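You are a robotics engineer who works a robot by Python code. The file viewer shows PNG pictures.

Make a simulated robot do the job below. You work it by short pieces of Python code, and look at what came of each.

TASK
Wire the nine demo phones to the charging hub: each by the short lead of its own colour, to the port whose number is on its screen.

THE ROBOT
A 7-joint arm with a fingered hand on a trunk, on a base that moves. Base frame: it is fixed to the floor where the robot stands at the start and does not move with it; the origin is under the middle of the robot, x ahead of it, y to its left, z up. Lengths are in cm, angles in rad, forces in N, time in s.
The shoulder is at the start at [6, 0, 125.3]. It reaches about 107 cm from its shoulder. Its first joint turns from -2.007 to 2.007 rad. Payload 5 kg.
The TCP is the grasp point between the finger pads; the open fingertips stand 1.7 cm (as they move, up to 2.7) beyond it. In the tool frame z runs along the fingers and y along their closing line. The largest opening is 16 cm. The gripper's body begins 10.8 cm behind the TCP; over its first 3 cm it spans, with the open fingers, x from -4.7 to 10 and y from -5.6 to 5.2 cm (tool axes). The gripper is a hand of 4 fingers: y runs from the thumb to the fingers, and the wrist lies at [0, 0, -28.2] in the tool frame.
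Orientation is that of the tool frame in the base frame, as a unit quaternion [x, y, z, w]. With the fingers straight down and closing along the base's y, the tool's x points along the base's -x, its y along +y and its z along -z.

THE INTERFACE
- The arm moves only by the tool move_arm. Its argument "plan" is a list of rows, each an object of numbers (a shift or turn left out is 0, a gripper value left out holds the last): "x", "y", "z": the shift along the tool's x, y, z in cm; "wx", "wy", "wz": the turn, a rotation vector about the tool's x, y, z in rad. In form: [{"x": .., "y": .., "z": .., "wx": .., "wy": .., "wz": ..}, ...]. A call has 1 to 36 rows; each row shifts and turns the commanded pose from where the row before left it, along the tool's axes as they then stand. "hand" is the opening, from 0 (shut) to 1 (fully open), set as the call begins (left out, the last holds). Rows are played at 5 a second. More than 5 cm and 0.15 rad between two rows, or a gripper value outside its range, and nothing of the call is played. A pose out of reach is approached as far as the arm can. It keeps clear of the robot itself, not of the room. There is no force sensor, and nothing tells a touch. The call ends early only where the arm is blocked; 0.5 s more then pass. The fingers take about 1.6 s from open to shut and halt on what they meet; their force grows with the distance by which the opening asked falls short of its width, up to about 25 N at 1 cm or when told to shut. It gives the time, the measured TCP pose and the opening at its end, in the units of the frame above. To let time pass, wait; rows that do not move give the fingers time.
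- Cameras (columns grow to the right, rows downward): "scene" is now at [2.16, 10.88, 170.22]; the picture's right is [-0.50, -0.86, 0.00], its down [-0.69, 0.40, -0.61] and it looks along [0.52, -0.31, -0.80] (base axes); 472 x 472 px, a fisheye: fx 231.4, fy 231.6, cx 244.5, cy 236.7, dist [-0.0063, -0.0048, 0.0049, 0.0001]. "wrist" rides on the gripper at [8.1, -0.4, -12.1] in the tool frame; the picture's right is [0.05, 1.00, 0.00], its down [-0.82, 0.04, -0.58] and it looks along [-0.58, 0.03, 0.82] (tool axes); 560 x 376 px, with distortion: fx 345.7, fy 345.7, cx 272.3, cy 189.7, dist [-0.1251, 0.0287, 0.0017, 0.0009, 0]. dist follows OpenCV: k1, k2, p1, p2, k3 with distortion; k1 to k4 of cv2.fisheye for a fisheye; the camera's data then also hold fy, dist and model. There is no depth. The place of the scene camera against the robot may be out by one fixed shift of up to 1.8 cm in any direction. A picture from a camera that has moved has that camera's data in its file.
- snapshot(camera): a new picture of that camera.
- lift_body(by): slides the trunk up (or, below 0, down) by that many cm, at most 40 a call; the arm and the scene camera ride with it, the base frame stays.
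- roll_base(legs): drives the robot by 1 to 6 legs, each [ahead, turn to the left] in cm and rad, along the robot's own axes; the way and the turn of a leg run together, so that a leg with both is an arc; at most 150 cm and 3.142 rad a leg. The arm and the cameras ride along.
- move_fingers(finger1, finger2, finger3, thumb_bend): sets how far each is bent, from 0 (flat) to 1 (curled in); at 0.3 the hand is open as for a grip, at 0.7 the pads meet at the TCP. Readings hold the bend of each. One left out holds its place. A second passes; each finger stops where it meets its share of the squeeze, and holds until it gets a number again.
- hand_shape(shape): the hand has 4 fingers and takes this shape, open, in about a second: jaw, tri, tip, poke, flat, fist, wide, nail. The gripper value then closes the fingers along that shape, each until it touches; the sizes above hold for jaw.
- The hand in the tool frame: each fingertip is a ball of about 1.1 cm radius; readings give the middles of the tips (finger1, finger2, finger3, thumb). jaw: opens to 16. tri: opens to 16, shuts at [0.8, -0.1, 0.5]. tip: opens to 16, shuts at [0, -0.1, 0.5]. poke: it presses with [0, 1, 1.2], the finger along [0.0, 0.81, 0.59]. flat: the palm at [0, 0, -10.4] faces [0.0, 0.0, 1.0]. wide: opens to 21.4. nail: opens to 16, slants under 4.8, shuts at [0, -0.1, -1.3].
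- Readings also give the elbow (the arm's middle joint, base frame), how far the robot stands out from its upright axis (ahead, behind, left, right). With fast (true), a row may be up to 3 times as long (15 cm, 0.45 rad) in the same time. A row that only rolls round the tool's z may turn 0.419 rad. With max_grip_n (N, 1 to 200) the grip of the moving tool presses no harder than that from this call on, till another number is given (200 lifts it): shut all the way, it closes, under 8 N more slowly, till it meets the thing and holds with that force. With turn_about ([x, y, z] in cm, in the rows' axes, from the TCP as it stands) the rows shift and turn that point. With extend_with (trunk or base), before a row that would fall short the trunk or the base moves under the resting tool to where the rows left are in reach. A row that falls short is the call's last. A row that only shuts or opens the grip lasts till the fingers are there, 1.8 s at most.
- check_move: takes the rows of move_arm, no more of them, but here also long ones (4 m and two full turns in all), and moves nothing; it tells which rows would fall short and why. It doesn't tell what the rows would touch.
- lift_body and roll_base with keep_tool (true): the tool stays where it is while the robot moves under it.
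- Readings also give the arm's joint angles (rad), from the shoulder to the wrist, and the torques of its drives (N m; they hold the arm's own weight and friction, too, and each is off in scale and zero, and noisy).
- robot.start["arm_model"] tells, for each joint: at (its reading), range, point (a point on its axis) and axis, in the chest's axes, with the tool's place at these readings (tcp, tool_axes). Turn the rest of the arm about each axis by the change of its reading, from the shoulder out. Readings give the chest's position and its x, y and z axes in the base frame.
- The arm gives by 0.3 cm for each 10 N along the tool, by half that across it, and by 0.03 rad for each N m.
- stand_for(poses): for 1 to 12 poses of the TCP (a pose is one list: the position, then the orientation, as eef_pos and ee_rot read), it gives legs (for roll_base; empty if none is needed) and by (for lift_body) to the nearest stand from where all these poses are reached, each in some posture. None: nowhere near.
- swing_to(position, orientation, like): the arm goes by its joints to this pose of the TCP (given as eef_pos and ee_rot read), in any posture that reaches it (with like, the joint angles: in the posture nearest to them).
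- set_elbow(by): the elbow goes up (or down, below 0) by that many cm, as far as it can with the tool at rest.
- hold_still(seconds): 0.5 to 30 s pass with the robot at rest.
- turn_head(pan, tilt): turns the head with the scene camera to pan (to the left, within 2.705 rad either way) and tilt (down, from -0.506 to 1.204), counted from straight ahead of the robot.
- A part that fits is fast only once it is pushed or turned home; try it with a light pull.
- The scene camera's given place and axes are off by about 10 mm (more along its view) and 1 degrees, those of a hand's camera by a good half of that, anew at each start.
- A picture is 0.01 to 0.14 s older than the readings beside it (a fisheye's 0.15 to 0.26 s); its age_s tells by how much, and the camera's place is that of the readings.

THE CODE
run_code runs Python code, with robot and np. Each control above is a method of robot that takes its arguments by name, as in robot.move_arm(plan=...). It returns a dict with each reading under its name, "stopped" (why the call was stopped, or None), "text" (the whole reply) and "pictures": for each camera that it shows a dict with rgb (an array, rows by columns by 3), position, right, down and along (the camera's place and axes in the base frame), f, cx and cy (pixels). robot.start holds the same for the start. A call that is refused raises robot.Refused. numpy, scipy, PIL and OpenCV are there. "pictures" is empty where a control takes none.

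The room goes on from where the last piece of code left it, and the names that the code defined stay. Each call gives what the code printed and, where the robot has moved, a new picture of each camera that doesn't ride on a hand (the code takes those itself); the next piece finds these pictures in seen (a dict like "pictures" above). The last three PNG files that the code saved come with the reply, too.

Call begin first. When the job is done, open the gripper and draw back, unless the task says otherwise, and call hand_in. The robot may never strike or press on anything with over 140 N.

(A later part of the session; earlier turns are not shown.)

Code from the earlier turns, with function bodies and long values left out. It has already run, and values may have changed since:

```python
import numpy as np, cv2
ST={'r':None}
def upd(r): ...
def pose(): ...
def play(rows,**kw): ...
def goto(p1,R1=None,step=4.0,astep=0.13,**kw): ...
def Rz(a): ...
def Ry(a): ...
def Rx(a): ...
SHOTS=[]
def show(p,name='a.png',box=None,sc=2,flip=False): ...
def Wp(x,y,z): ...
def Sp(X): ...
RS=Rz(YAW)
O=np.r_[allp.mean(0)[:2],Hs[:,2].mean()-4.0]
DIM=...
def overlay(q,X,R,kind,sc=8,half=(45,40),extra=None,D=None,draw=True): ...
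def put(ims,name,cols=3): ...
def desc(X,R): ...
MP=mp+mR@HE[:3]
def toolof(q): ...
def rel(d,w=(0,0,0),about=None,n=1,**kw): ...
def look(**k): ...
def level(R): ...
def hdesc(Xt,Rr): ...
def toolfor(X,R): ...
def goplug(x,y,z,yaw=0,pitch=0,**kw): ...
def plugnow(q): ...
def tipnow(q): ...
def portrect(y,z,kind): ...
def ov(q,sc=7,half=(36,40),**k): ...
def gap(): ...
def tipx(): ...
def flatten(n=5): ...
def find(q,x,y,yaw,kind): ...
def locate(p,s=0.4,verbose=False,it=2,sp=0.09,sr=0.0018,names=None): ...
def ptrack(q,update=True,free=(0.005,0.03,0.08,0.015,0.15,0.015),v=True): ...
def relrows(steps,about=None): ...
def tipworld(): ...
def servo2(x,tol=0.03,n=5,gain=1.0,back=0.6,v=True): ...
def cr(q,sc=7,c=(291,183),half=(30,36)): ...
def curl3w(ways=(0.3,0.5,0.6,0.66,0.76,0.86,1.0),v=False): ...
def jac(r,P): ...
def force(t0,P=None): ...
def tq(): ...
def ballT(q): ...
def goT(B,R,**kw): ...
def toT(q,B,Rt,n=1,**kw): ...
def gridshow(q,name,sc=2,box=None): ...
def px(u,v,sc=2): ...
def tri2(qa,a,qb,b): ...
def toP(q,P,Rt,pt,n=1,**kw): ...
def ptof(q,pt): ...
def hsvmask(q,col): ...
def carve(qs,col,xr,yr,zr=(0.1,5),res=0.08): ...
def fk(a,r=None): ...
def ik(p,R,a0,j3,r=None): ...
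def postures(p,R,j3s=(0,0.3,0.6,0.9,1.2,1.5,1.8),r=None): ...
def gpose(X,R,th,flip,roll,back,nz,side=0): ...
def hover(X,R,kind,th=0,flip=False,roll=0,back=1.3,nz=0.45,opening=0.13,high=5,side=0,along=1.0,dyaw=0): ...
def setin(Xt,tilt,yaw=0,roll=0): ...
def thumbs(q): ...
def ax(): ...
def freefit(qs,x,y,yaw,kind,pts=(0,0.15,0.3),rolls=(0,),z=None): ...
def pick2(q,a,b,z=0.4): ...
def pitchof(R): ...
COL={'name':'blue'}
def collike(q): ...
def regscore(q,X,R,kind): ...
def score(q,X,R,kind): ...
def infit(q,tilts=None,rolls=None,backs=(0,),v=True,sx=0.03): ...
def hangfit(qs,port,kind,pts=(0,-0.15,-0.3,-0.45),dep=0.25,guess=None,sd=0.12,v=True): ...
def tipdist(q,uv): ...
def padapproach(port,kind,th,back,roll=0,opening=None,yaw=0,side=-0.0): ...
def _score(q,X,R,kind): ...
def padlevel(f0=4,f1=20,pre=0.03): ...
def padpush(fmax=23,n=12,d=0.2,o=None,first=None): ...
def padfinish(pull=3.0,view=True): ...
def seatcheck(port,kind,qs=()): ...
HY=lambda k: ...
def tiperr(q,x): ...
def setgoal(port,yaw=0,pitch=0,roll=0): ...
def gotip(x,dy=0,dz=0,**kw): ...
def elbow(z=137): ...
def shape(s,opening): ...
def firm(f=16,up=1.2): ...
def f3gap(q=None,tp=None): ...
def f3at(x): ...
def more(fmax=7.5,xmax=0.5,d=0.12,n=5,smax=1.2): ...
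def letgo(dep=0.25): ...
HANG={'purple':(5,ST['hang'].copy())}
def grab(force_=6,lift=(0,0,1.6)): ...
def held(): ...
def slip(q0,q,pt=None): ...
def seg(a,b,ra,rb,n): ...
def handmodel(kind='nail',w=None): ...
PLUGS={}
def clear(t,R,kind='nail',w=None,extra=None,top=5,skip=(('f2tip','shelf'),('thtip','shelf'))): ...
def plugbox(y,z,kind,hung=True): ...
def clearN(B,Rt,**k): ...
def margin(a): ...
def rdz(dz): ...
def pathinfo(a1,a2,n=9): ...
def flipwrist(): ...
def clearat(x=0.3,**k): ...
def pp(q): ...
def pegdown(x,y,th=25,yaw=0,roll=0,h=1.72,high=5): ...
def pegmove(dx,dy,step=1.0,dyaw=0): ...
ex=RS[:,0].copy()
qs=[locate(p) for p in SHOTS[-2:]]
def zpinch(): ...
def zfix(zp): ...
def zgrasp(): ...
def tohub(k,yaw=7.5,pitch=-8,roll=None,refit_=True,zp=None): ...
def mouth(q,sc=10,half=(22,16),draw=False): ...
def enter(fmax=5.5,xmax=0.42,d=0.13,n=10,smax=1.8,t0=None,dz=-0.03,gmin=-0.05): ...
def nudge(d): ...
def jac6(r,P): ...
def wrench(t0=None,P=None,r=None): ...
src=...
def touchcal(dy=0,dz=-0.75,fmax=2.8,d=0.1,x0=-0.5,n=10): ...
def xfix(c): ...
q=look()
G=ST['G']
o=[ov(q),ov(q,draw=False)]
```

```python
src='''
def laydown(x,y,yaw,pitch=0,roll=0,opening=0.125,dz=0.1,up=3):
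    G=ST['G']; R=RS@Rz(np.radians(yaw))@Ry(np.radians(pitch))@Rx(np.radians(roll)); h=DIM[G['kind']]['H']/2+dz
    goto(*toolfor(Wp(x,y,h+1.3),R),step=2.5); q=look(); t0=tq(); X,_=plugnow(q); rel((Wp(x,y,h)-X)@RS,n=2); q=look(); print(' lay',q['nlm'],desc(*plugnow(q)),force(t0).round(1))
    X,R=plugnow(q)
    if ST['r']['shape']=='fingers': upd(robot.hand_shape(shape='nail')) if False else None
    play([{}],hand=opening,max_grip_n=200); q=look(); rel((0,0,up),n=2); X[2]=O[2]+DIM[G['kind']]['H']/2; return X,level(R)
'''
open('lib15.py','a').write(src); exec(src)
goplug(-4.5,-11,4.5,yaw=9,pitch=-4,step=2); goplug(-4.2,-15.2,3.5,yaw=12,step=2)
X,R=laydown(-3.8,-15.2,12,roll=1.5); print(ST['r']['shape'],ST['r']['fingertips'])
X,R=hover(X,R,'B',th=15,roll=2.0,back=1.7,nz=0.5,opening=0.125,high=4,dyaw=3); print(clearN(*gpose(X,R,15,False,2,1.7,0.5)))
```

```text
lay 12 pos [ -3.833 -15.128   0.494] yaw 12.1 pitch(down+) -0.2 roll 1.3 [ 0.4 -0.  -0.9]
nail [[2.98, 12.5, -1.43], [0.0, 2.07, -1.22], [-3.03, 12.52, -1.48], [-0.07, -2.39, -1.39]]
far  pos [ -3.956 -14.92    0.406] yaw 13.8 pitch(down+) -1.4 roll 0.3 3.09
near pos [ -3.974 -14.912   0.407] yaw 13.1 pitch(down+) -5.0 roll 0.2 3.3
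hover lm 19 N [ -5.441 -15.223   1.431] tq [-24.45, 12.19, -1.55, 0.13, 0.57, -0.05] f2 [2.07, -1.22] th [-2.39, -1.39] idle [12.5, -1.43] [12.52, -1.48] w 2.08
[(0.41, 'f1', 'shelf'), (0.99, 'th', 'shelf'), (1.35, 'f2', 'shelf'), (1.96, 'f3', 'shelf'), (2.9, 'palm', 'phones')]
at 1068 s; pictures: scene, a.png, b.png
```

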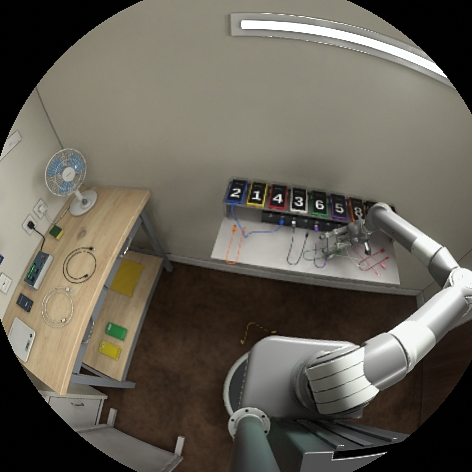

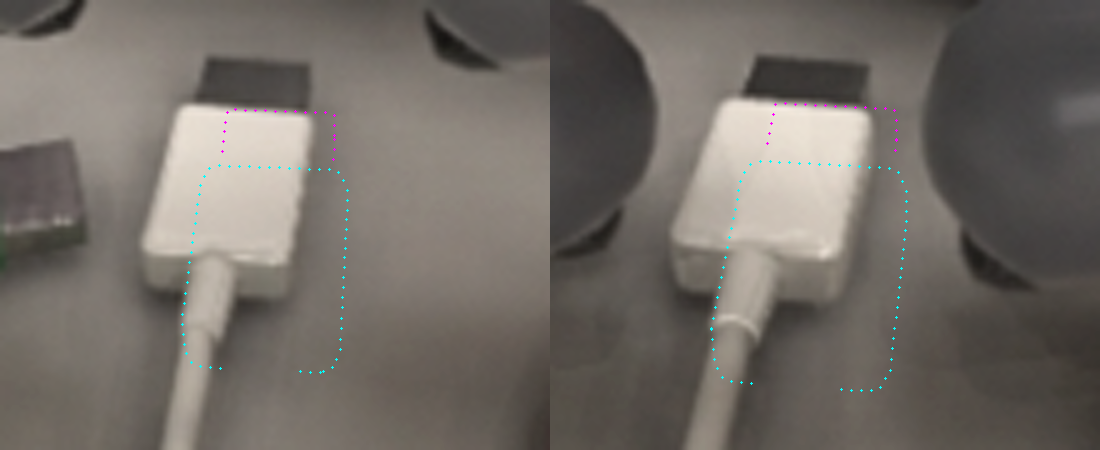

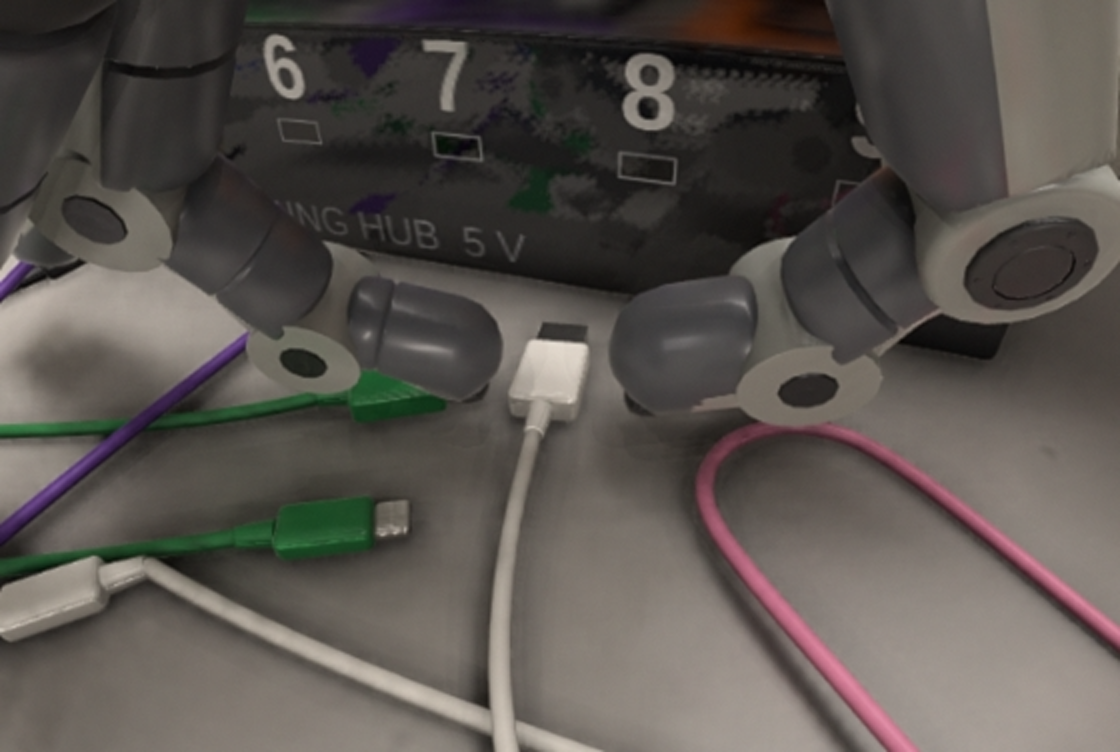

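```python
q=ST['q']; x,y,yw=pick2(q,(543,408),(559,352)); print(x,y,yw); X,R=find(q,x,y,yw,'B')
rel((0,0,2),n=1)
X,R=hover(X,R,'B',th=15,roll=2.0,back=1.7,nz=0.5,opening=0.125,high=4,dyaw=3); print(clearN(*gpose(X,R,15,False,2,1.7,0.5)))
```

```text
-3.2353429833411598 -14.349176054885351 10.144470557886809
found pos [ -3.174 -14.323   0.371] yaw 10.1 pitch(down+) 1.9 roll -0.1 6.8
far  pos [ -3.184 -14.346   0.347] yaw 10.0 pitch(down+) 1.8 roll 0.2 7.23
near pos [ -3.152 -14.325   0.343] yaw 10.2 pitch(down+) 1.8 roll 0.1 7.59
hover lm 16 N [ -4.917 -14.668   1.34 ] tq [-24.91, 12.09, -1.81, 0.03, 0.53, -0.1] f2 [2.07, -1.22] th [-2.39, -1.39] idle [12.5, -1.43] [12.52, -1.48] w 2.08
[(0.41, 'f1', 'shelf'), (0.99, 'th', 'shelf'), (1.35, 'f2', 'shelf'), (1.46, 'f3', 'H5'), (1.96, 'f3', 'shelf')]
at 1071 s; pictures: scene, a.png, b.png
```

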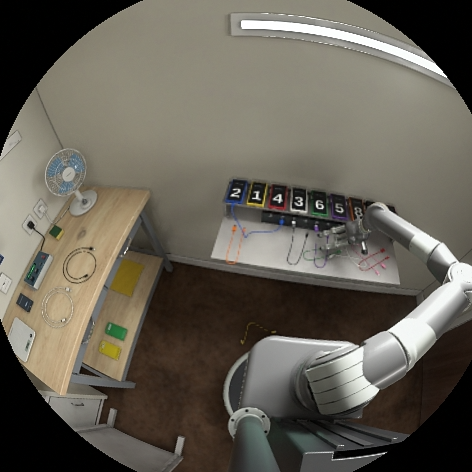

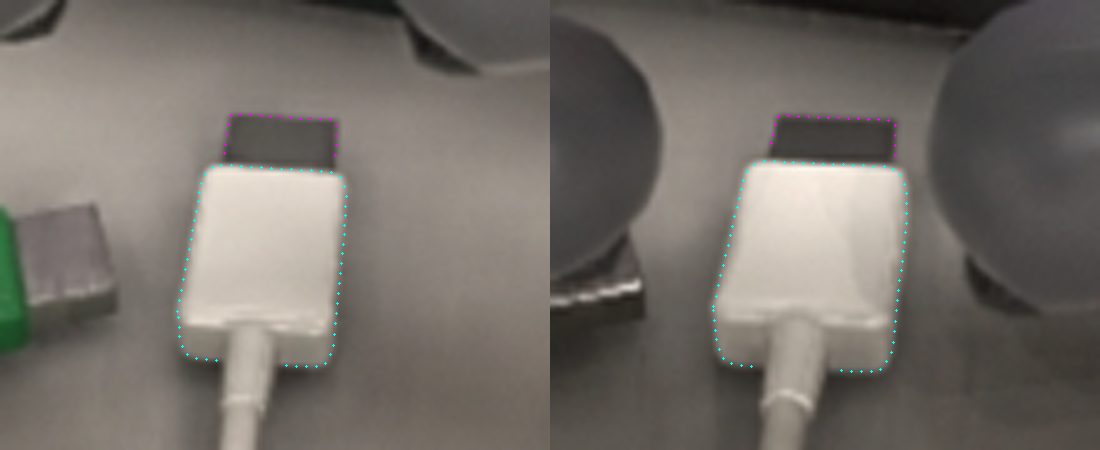

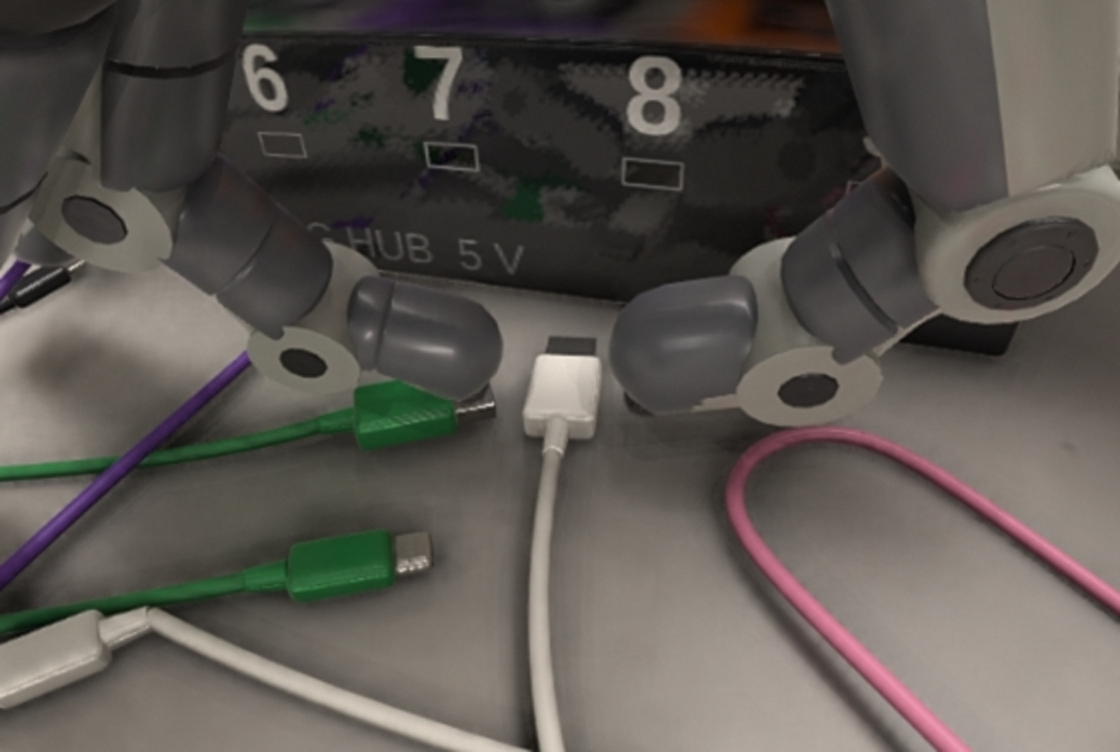

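```python
play([{}],hand=0.1); G=ST['G']; G['side']=-0.15; G['nz']=0.55; q=look()
grab(6,lift=(-0.3,0,1.6))
if held():
    rel((-0.7,0,1.2),n=2); q=firm(18,up=0); print('zgrasp',zgrasp(),'fit',zpinch(),ST['r']['bend']); put([ov(q),ov(q,draw=False)],'a.png'); show(q,'b.png',flip=True)
```

```text
down lm 12 N [ -4.724 -14.656   0.609] err [-0.08 -0.12 -0.06] F [ 0.3 -0.3 -0.3]
width 0.81 0.81 held True
  guess in tool [-1.483  0.01   0.57 ] tilt 16.6 yaw 0.0 roll -2.0
  infit in tool [-1.5   -0.003  0.509] tilt 15.2 yaw 0.9 roll 2.5 6.14 reg 0.72
  gap 0.84 pos [ -4.222 -14.335   3.119] yaw 14.2 pitch(down+) 0.2 roll 4.3
zgrasp 0.11807332997748454 fit 0.10126575988330033 [0.14, 0.73, 0.0, 0.59]
at 1081 s; pictures: scene, c.png, a.png, b.png
```

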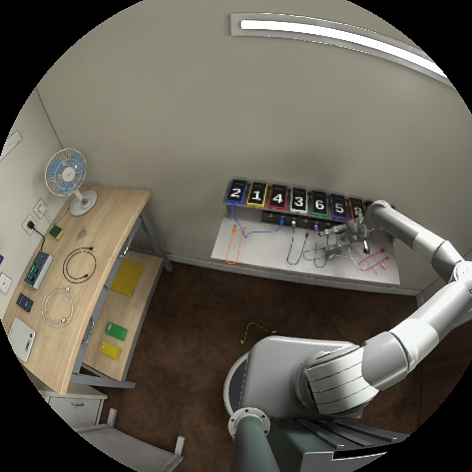

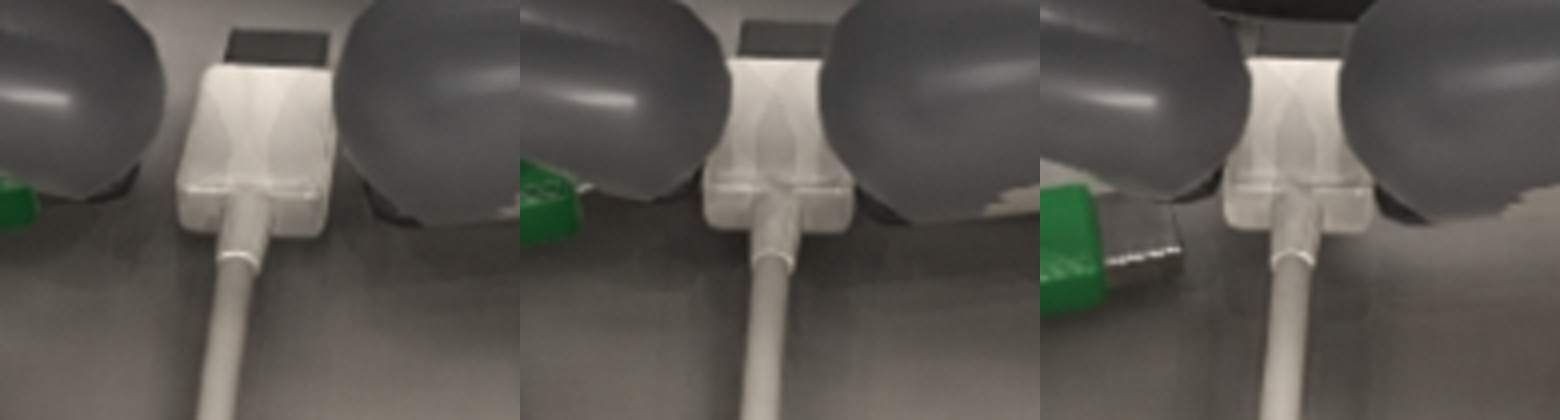

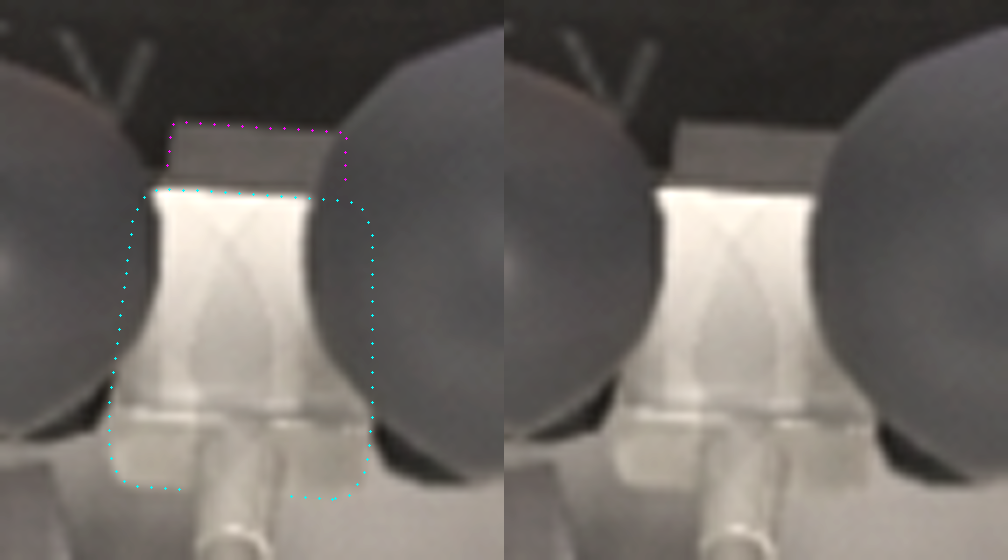

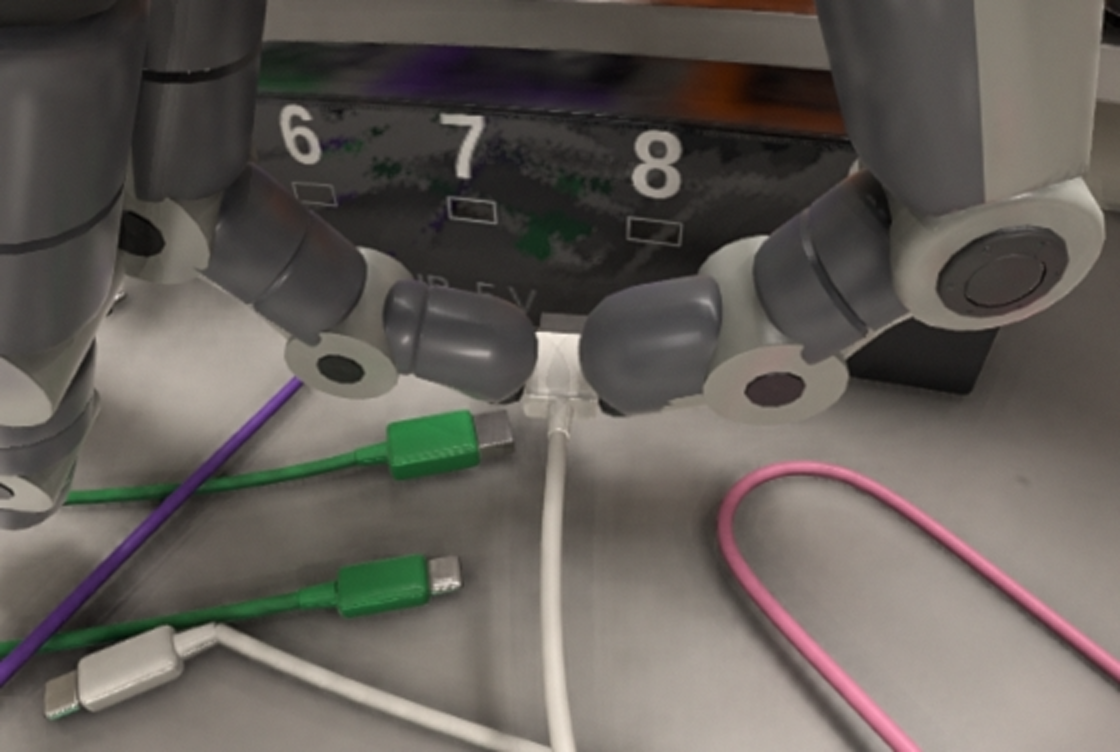

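```python
flatten(5); print(ST['r']['bend'],gap())
goplug(-5,-13.5,5.5,yaw=12,pitch=-4,step=2); goplug(-5,-10.6,5.0,yaw=9,pitch=-7,step=2)
setgoal((HY(7),4.0),6,-10,2); gotip(-2.0,dz=-0.5); q=look(); infit(q,tilts=(0,-3),rolls=(0,)); o=[ov(q),ov(q,draw=False)]; put(o,'a.png')
for yw,pt in ((6,-10),(5,-10),(5,-12),(6,-7)):
    setgoal((HY(7),4.0),yw,pt,2); print(yw,pt,clearat(0.28,top=3),f3at(0.28))
setgoal((HY(7),4.0),6,-10,2); c=touchcal(dz=-0.8); xfix(c)
```

```text
[0.13, 0.73, 0.0, 0.59] 0.84
  infit in tool [-1.498 -0.011  0.503] tilt 15.0 yaw 1.1 roll 2.5 6.76 reg 0.72
6 -10 [(0.08, 'f3', 'hub'), (0.99, 'f3', 'H5'), (1.26, 'f3', 'phones')] 0.23
5 -10 [(-0.14, 'f3', 'hub'), (1.0, 'f3', 'H5'), (1.08, 'f3', 'upper')] 0.0
5 -12 [(-0.06, 'f3', 'hub'), (0.99, 'f3', 'H5'), (1.21, 'f3', 'upper')] 0.09
6 -7 [(-0.04, 'f3', 'hub'), (0.98, 'f3', 'phones'), (1.0, 'f3', 'H5')] 0.1
 touch lm 6 tip [ -0.439 -10.397   3.214] corner -0.342 F [ 0.6  0.6 -0.5] f3 0.96
 touch lm 5 tip [ -0.266 -10.399   3.211] corner -0.170 F [0.1 0.3 0. ] f3 0.76
 touch lm 4 tip [ -0.158 -10.269   3.194] corner -0.060 F [ 0.2  0.  -0. ] f3 0.69
 touch lm 4 tip [ -0.059 -10.274   3.175] corner 0.037 F [-0.1  0.4  0.2] f3 0.57
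 touch lm 4 tip [ -0.078 -10.393   3.273] corner 0.018 F [-0.6  0.2  1.1] f3 0.58
 touch lm 3 tip [ -0.051 -10.386   3.262] corner 0.045 F [ 4.3  0.4 -1. ] f3 0.55
  xfix in tool [-1.467 -0.013  0.465] tilt 15.0 yaw 1.1 roll 2.5 zp 0.07
at 1094 s; pictures: scene, a.png
```

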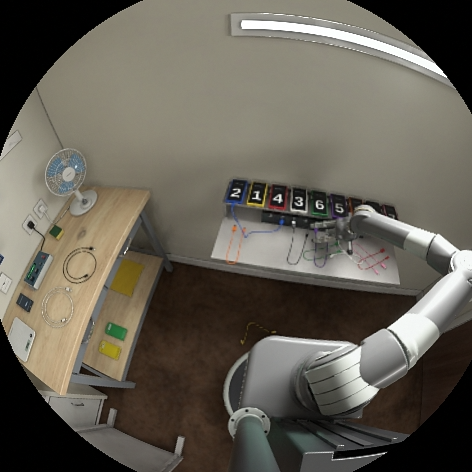

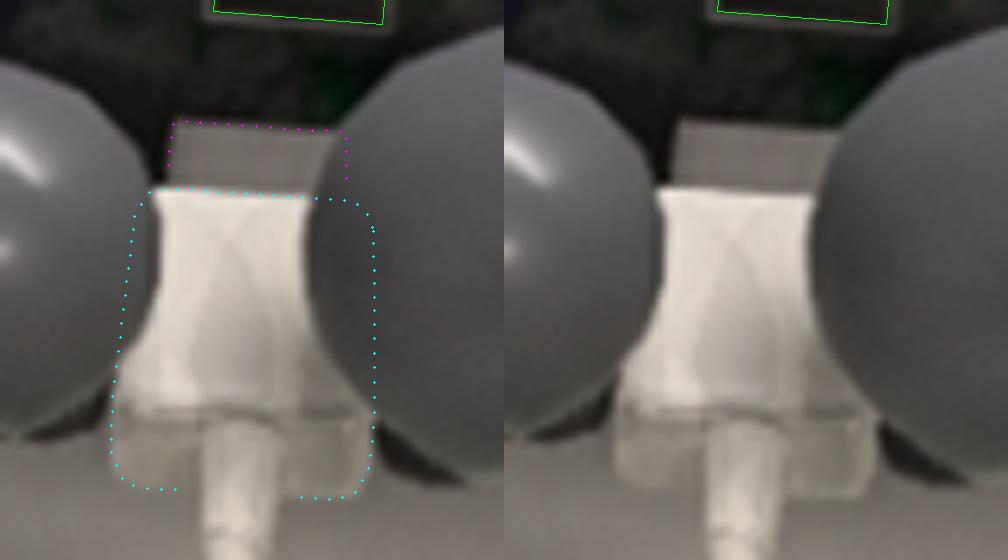

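```python
gotip(-1.0); q=servo2(-0.3,tol=0.05,n=3); t,Rt=toolof(q); print(ST['r']['bend'],[Sp(t+Rt@np.array(f)) for f in ST['r']['fingertips']]); show(q,'b.png',flip=True); put([mouth(q),mouth(q)],'a.png')
```

```text
servo 0 lm 3 tip [ -0.775 -10.393   3.967] rot [-0.1 -0.1 -0.1]
  servo 1 lm 6 tip [ -0.368 -10.474   4.006] rot [-0.1 -0.1 -0.1]
  servo 2 lm 6 tip [ -0.352 -10.391   4.015] rot [-0.1 -0.2  0. ]
[0.13, 0.73, 0.0, 0.59] [array([-6.551,  0.134,  2.644]), array([-3.384, -9.213,  4.762]), array([-1.853,  2.264,  6.396]), array([ -3.135, -12.343,   4.835])]
at 1097 s; pictures: scene, b.png, a.png
```

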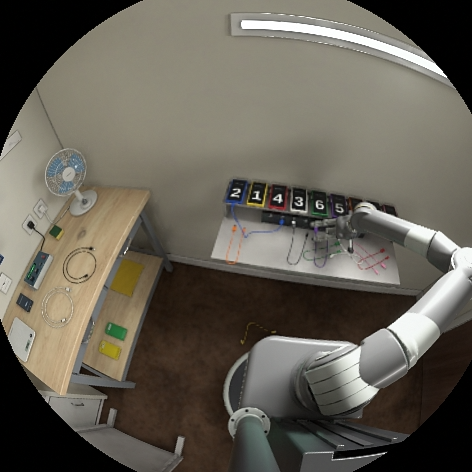

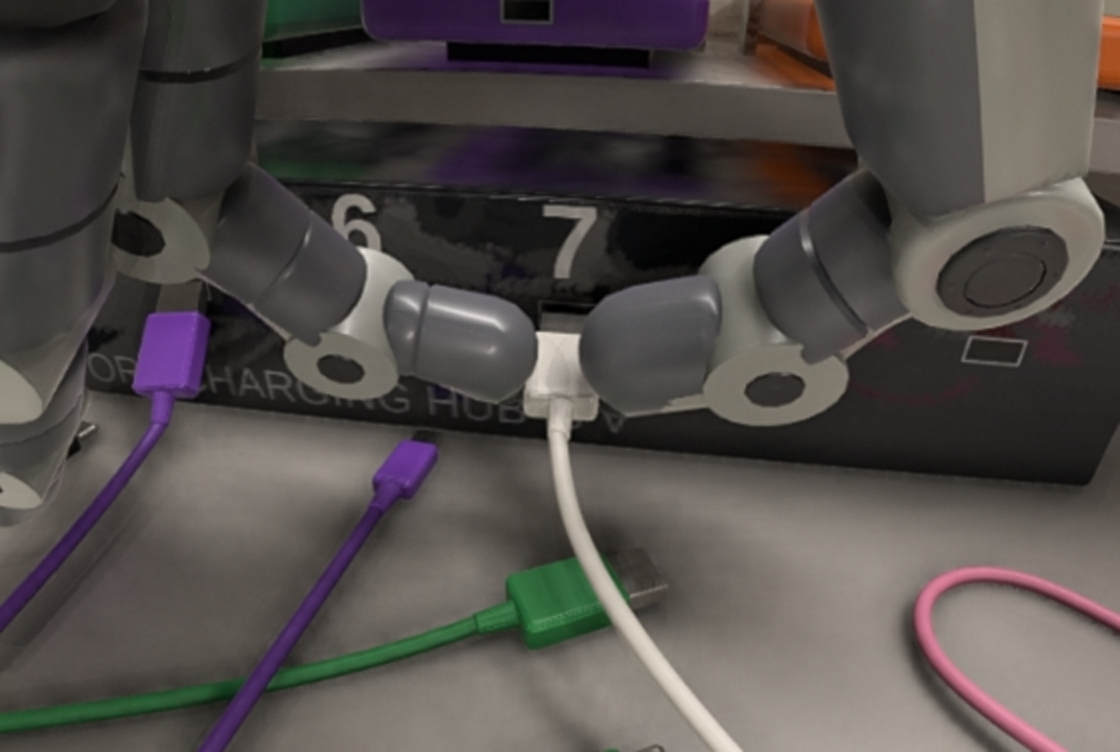

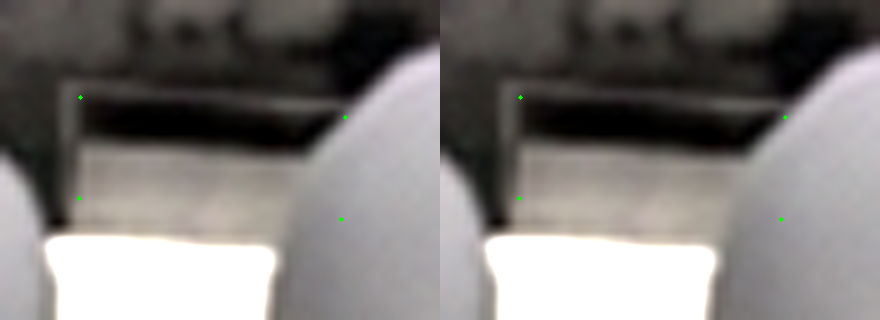

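```python
setgoal((HY(7),4.0),6,-10,5.0); q=servo2(-0.3,tol=0.05,n=3,back=0.3); t,Rt=toolof(q); print([Sp(t+Rt@np.array(f)) for f in ST['r']['fingertips']])
q=enter(fmax=5.5,xmax=0.42,dz=0.0); show(q,'b.png',flip=True)
```

```text
servo 0 lm 6 tip [ -0.352 -10.391   4.015] rot [2.9 0.1 0.5]
  servo 1 lm 4 tip [ -0.34  -10.317   4.036] rot [-0.1 -0.   0.1]
  servo 2 lm 4 tip [ -0.31  -10.427   3.902] rot [-0.2  0.   0.1]
  servo 3 lm 4 tip [ -0.189 -10.272   3.968] rot [-0.1  0.   0. ]
[array([-6.495,  0.372,  3.064]), array([-3.23 , -9.161,  4.78 ]), array([-1.792,  2.227,  7.015]), array([ -2.955, -12.288,   4.686])]
 enter lm 5 tip [ -0.058 -10.374   4.039] F [-0.1  0.2  0.3] slip [-0.2 -0.   1. ] f3 0.63
 enter lm 4 tip [ -0.016 -10.356   4.052] F [ 4.2  0.4 -0.3] slip [ 0.1 -0.   1. ] f3 0.58
 enter lm 5 tip [ -0.003 -10.355   4.045] F [ 5.9  0.5 -0. ] slip [ 0.1 -0.   1. ] f3 0.55
at 1102 s; pictures: scene, a.png, b.png
```

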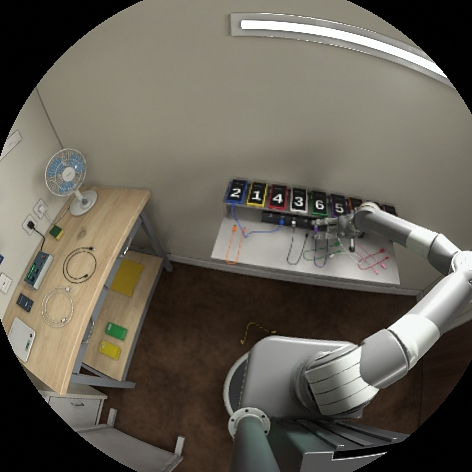

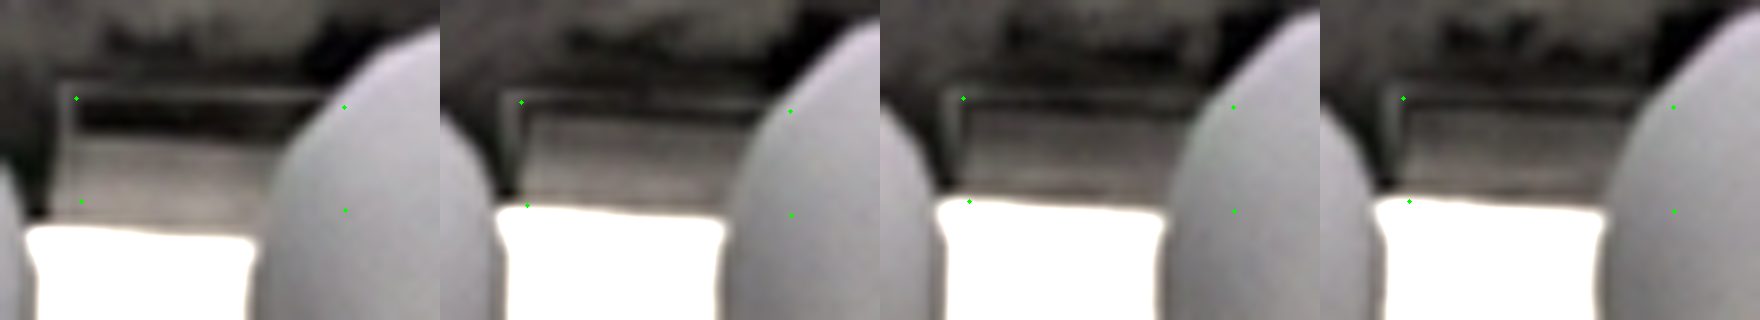

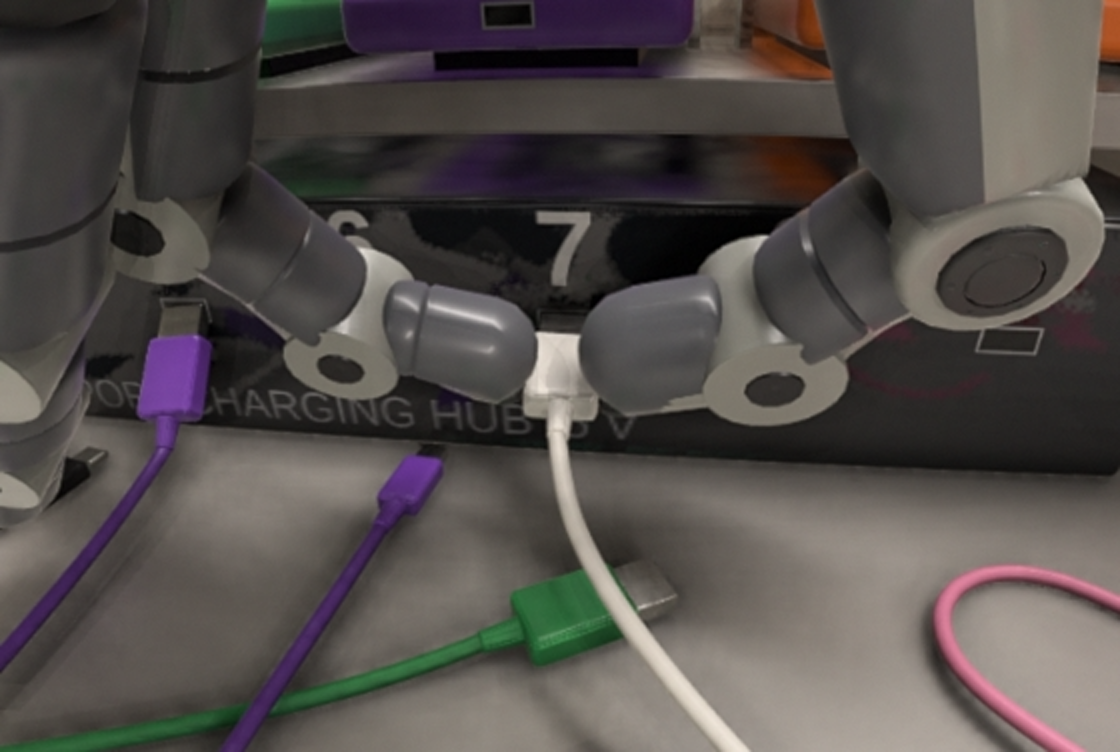

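```python
o=[mouth(ST['q'])]
for d in ((-0.08,-0.08,0),(0,-0.07,0),(0.03,0,-0.07)):
    o.append(mouth(nudge(d)))
put(o,'a.png',cols=4)
```

```text
nudge (-0.08, -0.08, 0) lm 5 tip [ -0.004 -10.369   4.047] F [ 2.5 -1.   1.7] slip [0. 0. 1.] f3 0.57
 nudge (0, -0.07, 0) lm 5 tip [ -0.005 -10.373   4.048] F [ 2.3 -1.2  1.7] slip [-0.  0.  1.] f3 0.58
 nudge (0.03, 0, -0.07) lm 4 tip [  0.012 -10.401   4.009] F [ 4.  -2.6 -0.6] slip [0.2 0.  1. ] f3 0.56
at 1104 s; pictures: scene, a.png
```

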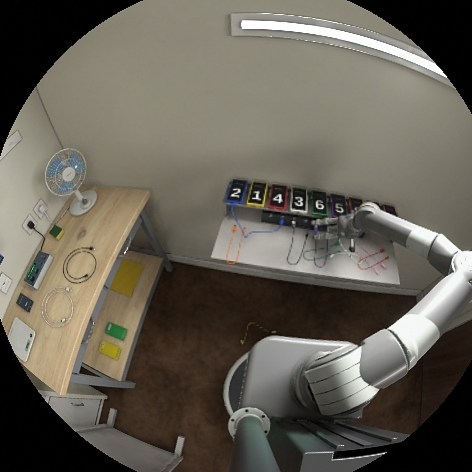

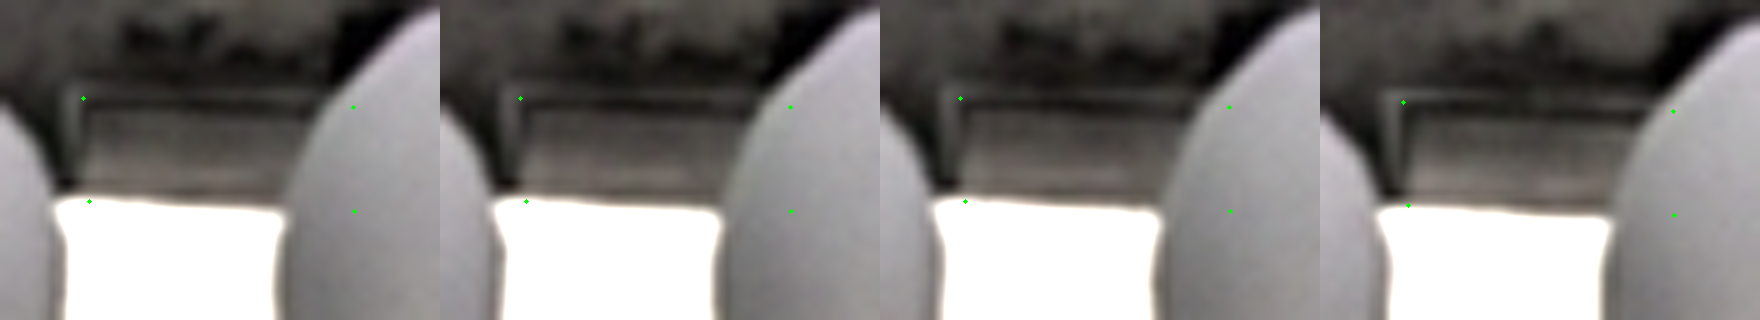

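```python
COL['name']='purple'; qa=ST['q']; qb=qs[0]
qc=[locate(p) for p in (SHOTS[-4],)]
X,R=hangfit([qa]+qc,(0,4.0),'B',pts=(-0.3,-0.45,-0.6),dep=0.15,sd=0.5); print(ST['hang'])
o=[overlay(qa,X,R,'B',9,(30,40),extra=[portrect(0,4,'B')]),overlay(qa,X,R,'B',9,(30,40),draw=False)]
old=[p for p in SHOTS if p['r']['clock']>997 and p['r']['clock']<999.5]; print([(p['id'],p['r']['clock']) for p in old]); qo=[locate(p) for p in old[:2]]
X,R=hangfit(qo,(0,4.0),'B',pts=(-0.1,-0.3),dep=0.15,sd=0.5); print(ST['hang'])
o+=[overlay(qo[0],X,R,'B',9,(30,40),extra=[portrect(0,4,'B')])]; put(o,'a.png'); COL['name']='white'
```

```text
hang depth -0.03 pos [-0.785 -0.085  3.463] yaw 5.8 pitch(down+) -31.2 roll -4.9 0.93
[-0.029  0.101 -0.544 -0.085  0.005  0.001]
[(583, 997.9), (584, 999.0)]
hang depth 0.28 pos [-0.62  -0.081  3.875] yaw 5.6 pitch(down+) -9.7 roll 0.4 3.28
[ 0.276  0.097 -0.168  0.006 -0.011 -0.002]
at 1104 s; pictures: a.png
```

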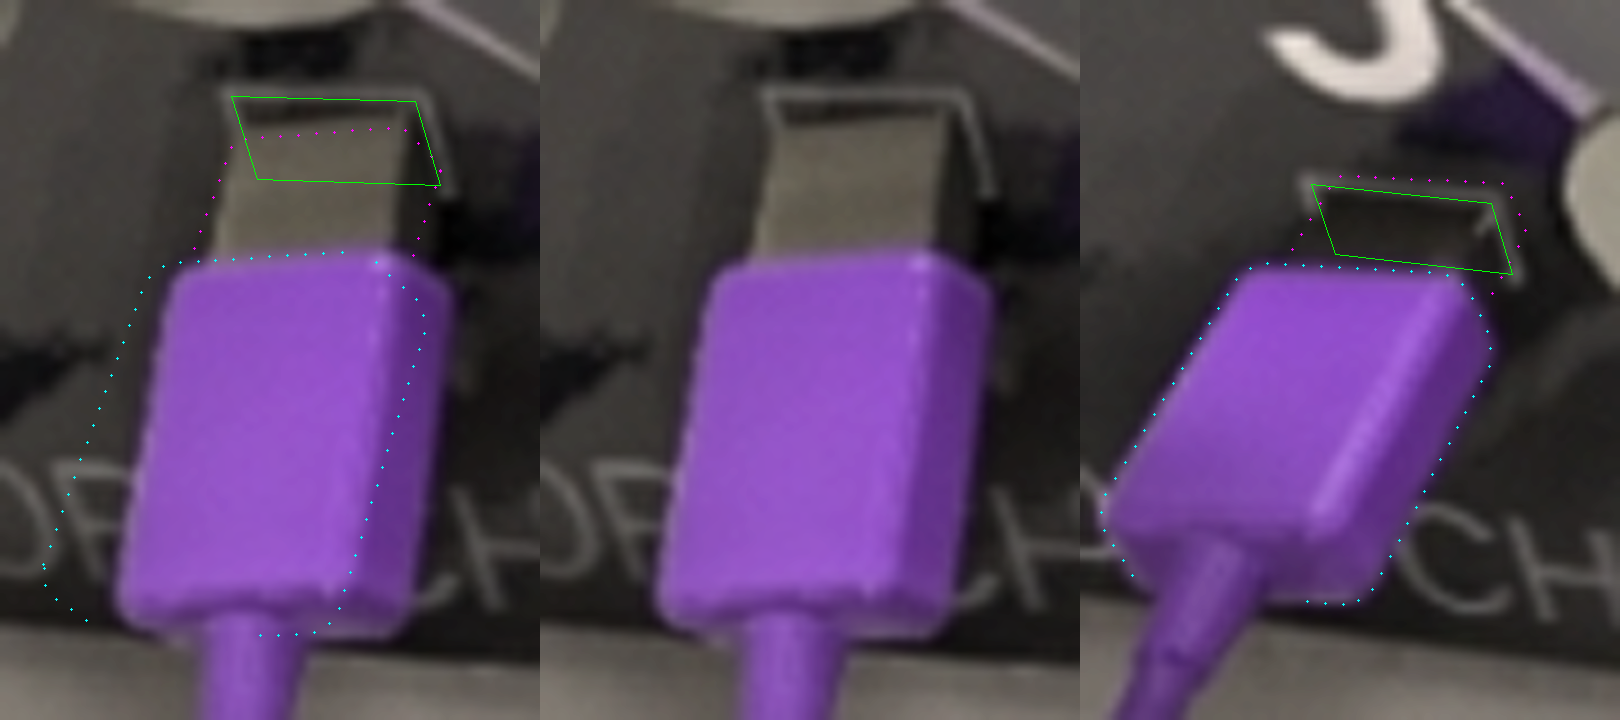

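```python
rel((-0.5,0.1,0)); rel((-0.7,0,1.0),n=2); rel((0,-5.2,0),n=3)
setgoal((HY(8),4.0),6,-9,0.3); gotip(-1.5); q=look(); infit(q,tilts=(0,),rolls=(0,-2)); zfix(0.07); print(clearat(0.28),f3at(0.28))
gotip(-1.0); q=servo2(-0.3,tol=0.05,n=4); put([ov(q),ov(q,draw=False)],'c.png'); show(q,'b.png',flip=True); put([mouth(q)]*2,'a.png')
```

```text
infit in tool [-1.461 -0.001  0.473] tilt 15.6 yaw 1.0 roll 2.4 7.8 reg 0.74
  zfix 0.06 -> 0.07 in tool [-1.466 -0.001  0.48 ] tilt 15.6 yaw 1.0 roll 2.4
[(-0.01, 'f3', 'hub'), (1.28, 'f3', 'phones'), (1.28, 'f3', 'upper'), (1.38, 'thtip', 'hub'), (1.41, 'th', 'hub')] 0.05
  servo 0 lm 5 tip [ -1.025 -15.492   3.992] rot [-0.1 -0.1  0.2]
  servo 1 lm 4 tip [ -0.307 -15.583   4.023] rot [-0.1 -0.1  0. ]
at 1108 s; pictures: scene, c.png, b.png, a.png
```

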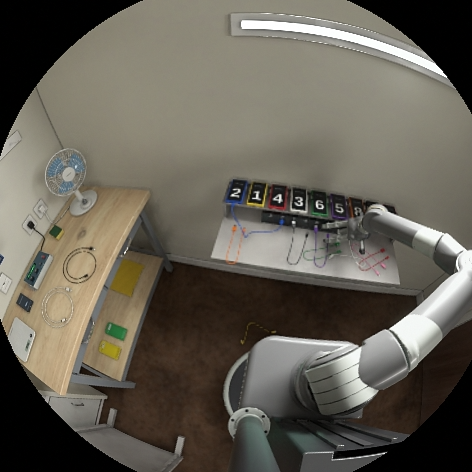

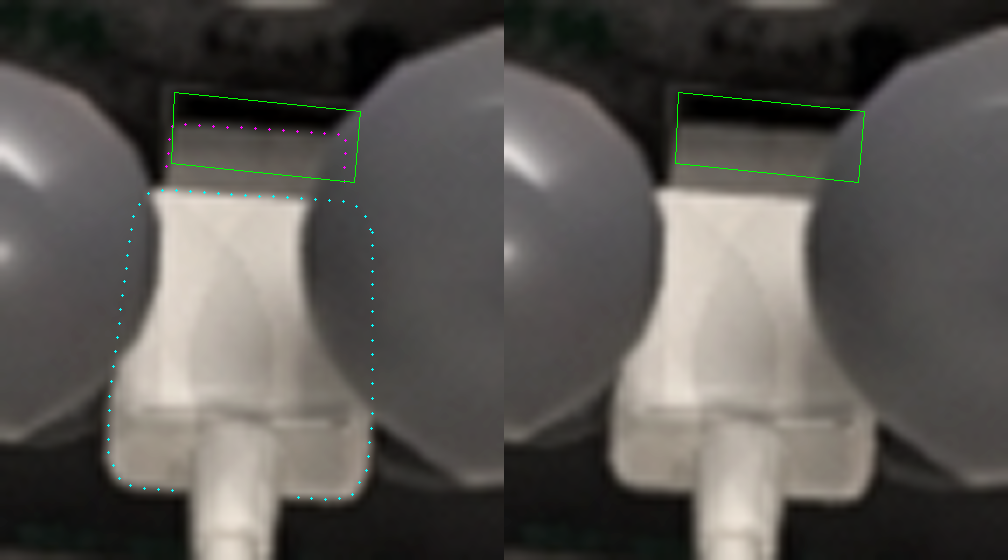

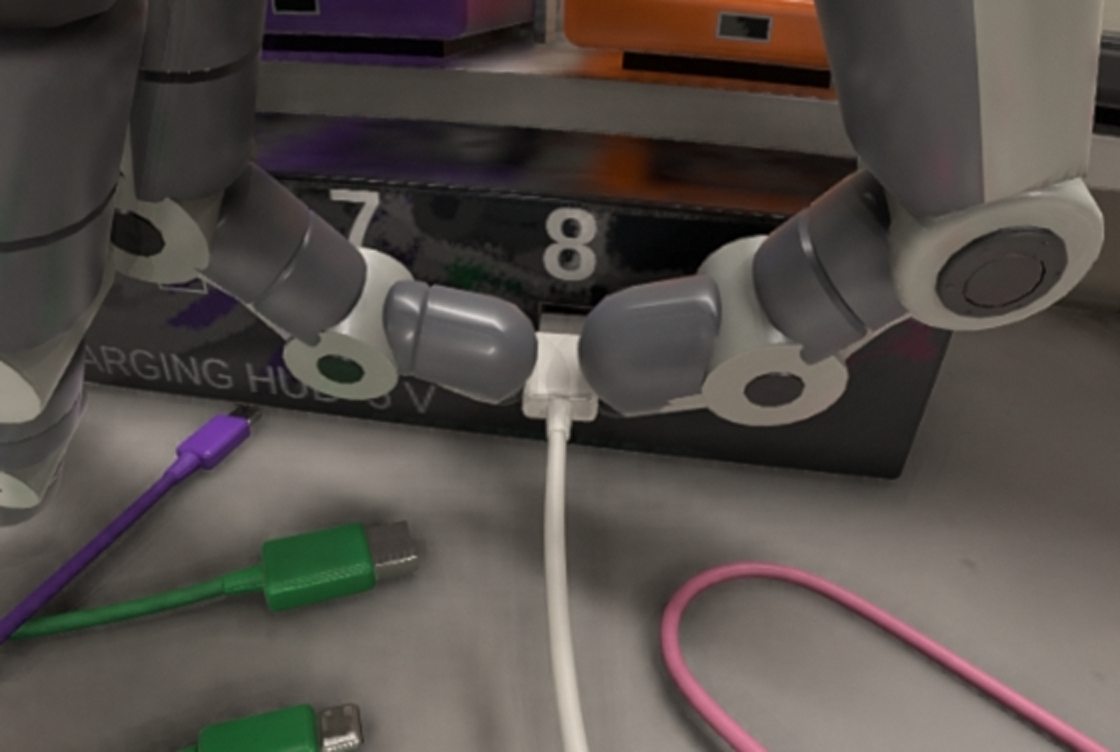

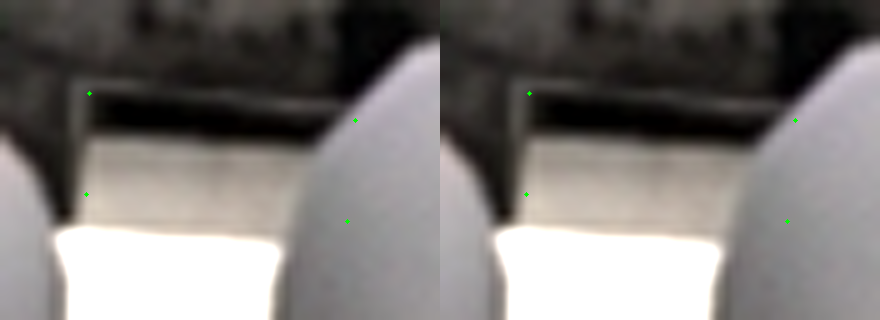

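```python
q=enter(fmax=5.5,xmax=0.40,dz=0.0,gmin=-0.1)
```

```text
enter lm 4 tip [ -0.171 -15.621   4.01 ] F [-1.   0.3  0.4] slip [-0.  0.  1.] f3 0.47
 enter lm 4 tip [ -0.068 -15.594   4.002] F [-1.   0.1  0.8] slip [-0.  0.  1.] f3 0.37
 enter lm 5 tip [  0.003 -15.596   4.013] F [-1.2  0.5  1. ] slip [ 0. -0.  1.] f3 0.28
 enter lm 4 tip [  0.063 -15.594   4.016] F [0.8 0.5 1. ] slip [-0.  0.  1.] f3 0.22
 enter lm 4 tip [  0.174 -15.582   4.06 ] F [2.3 0.5 3. ] slip [-0.  0.  1.] f3 0.12
 enter lm 3 tip [  0.197 -15.582   4.054] F [4.7 0.7 1.2] slip [0.1 0.  1. ] f3 0.09
 enter lm 3 tip [  0.23  -15.589   4.043] F [ 8.1 -0.7  0.2] slip [0.2 0.  1. ] f3 0.06
at 1112 s; pictures: scene, a.png
```

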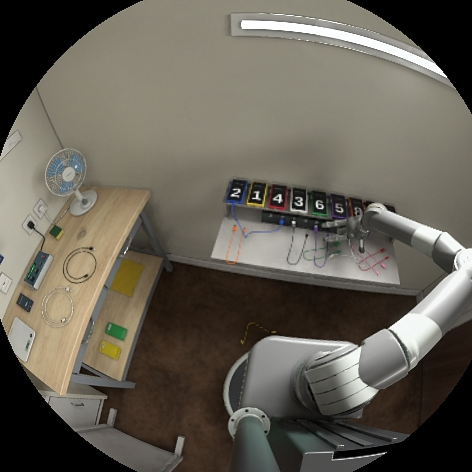

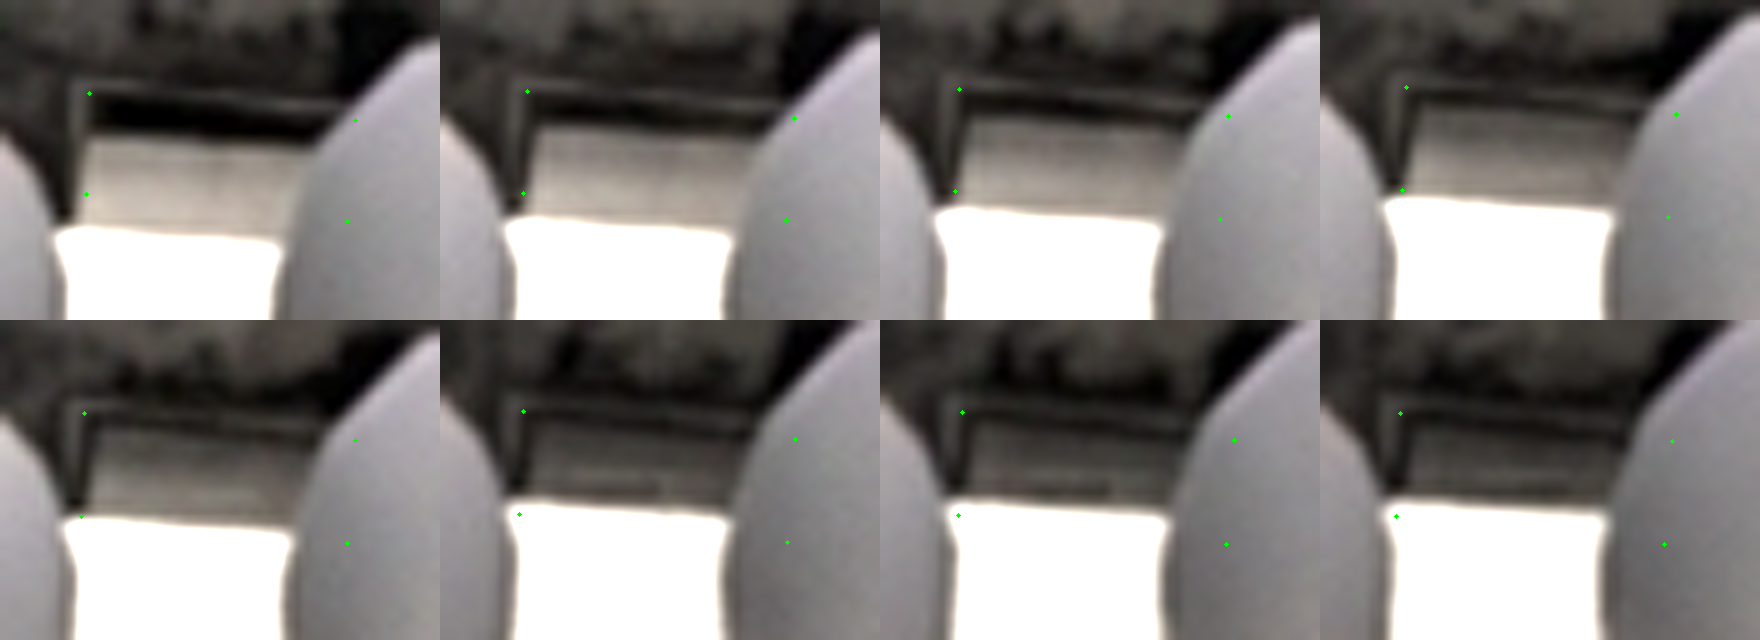

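```python
print(wrench(P=tipworld()))
X,R=letgo(0.23); HANG['white']=(8,ST['hang'].copy()); PLUGS['H8']=plugbox(HY(8),4,'B')
```

```text
[  8.8  -0.3   0.1 -16.   22.1  -3.9]
hang depth 0.21 pos [ -0.682 -15.68    3.896] yaw 5.7 pitch(down+) -9.0 roll -0.4 8.67
at 1114 s; pictures: scene, a.png, b.png
```

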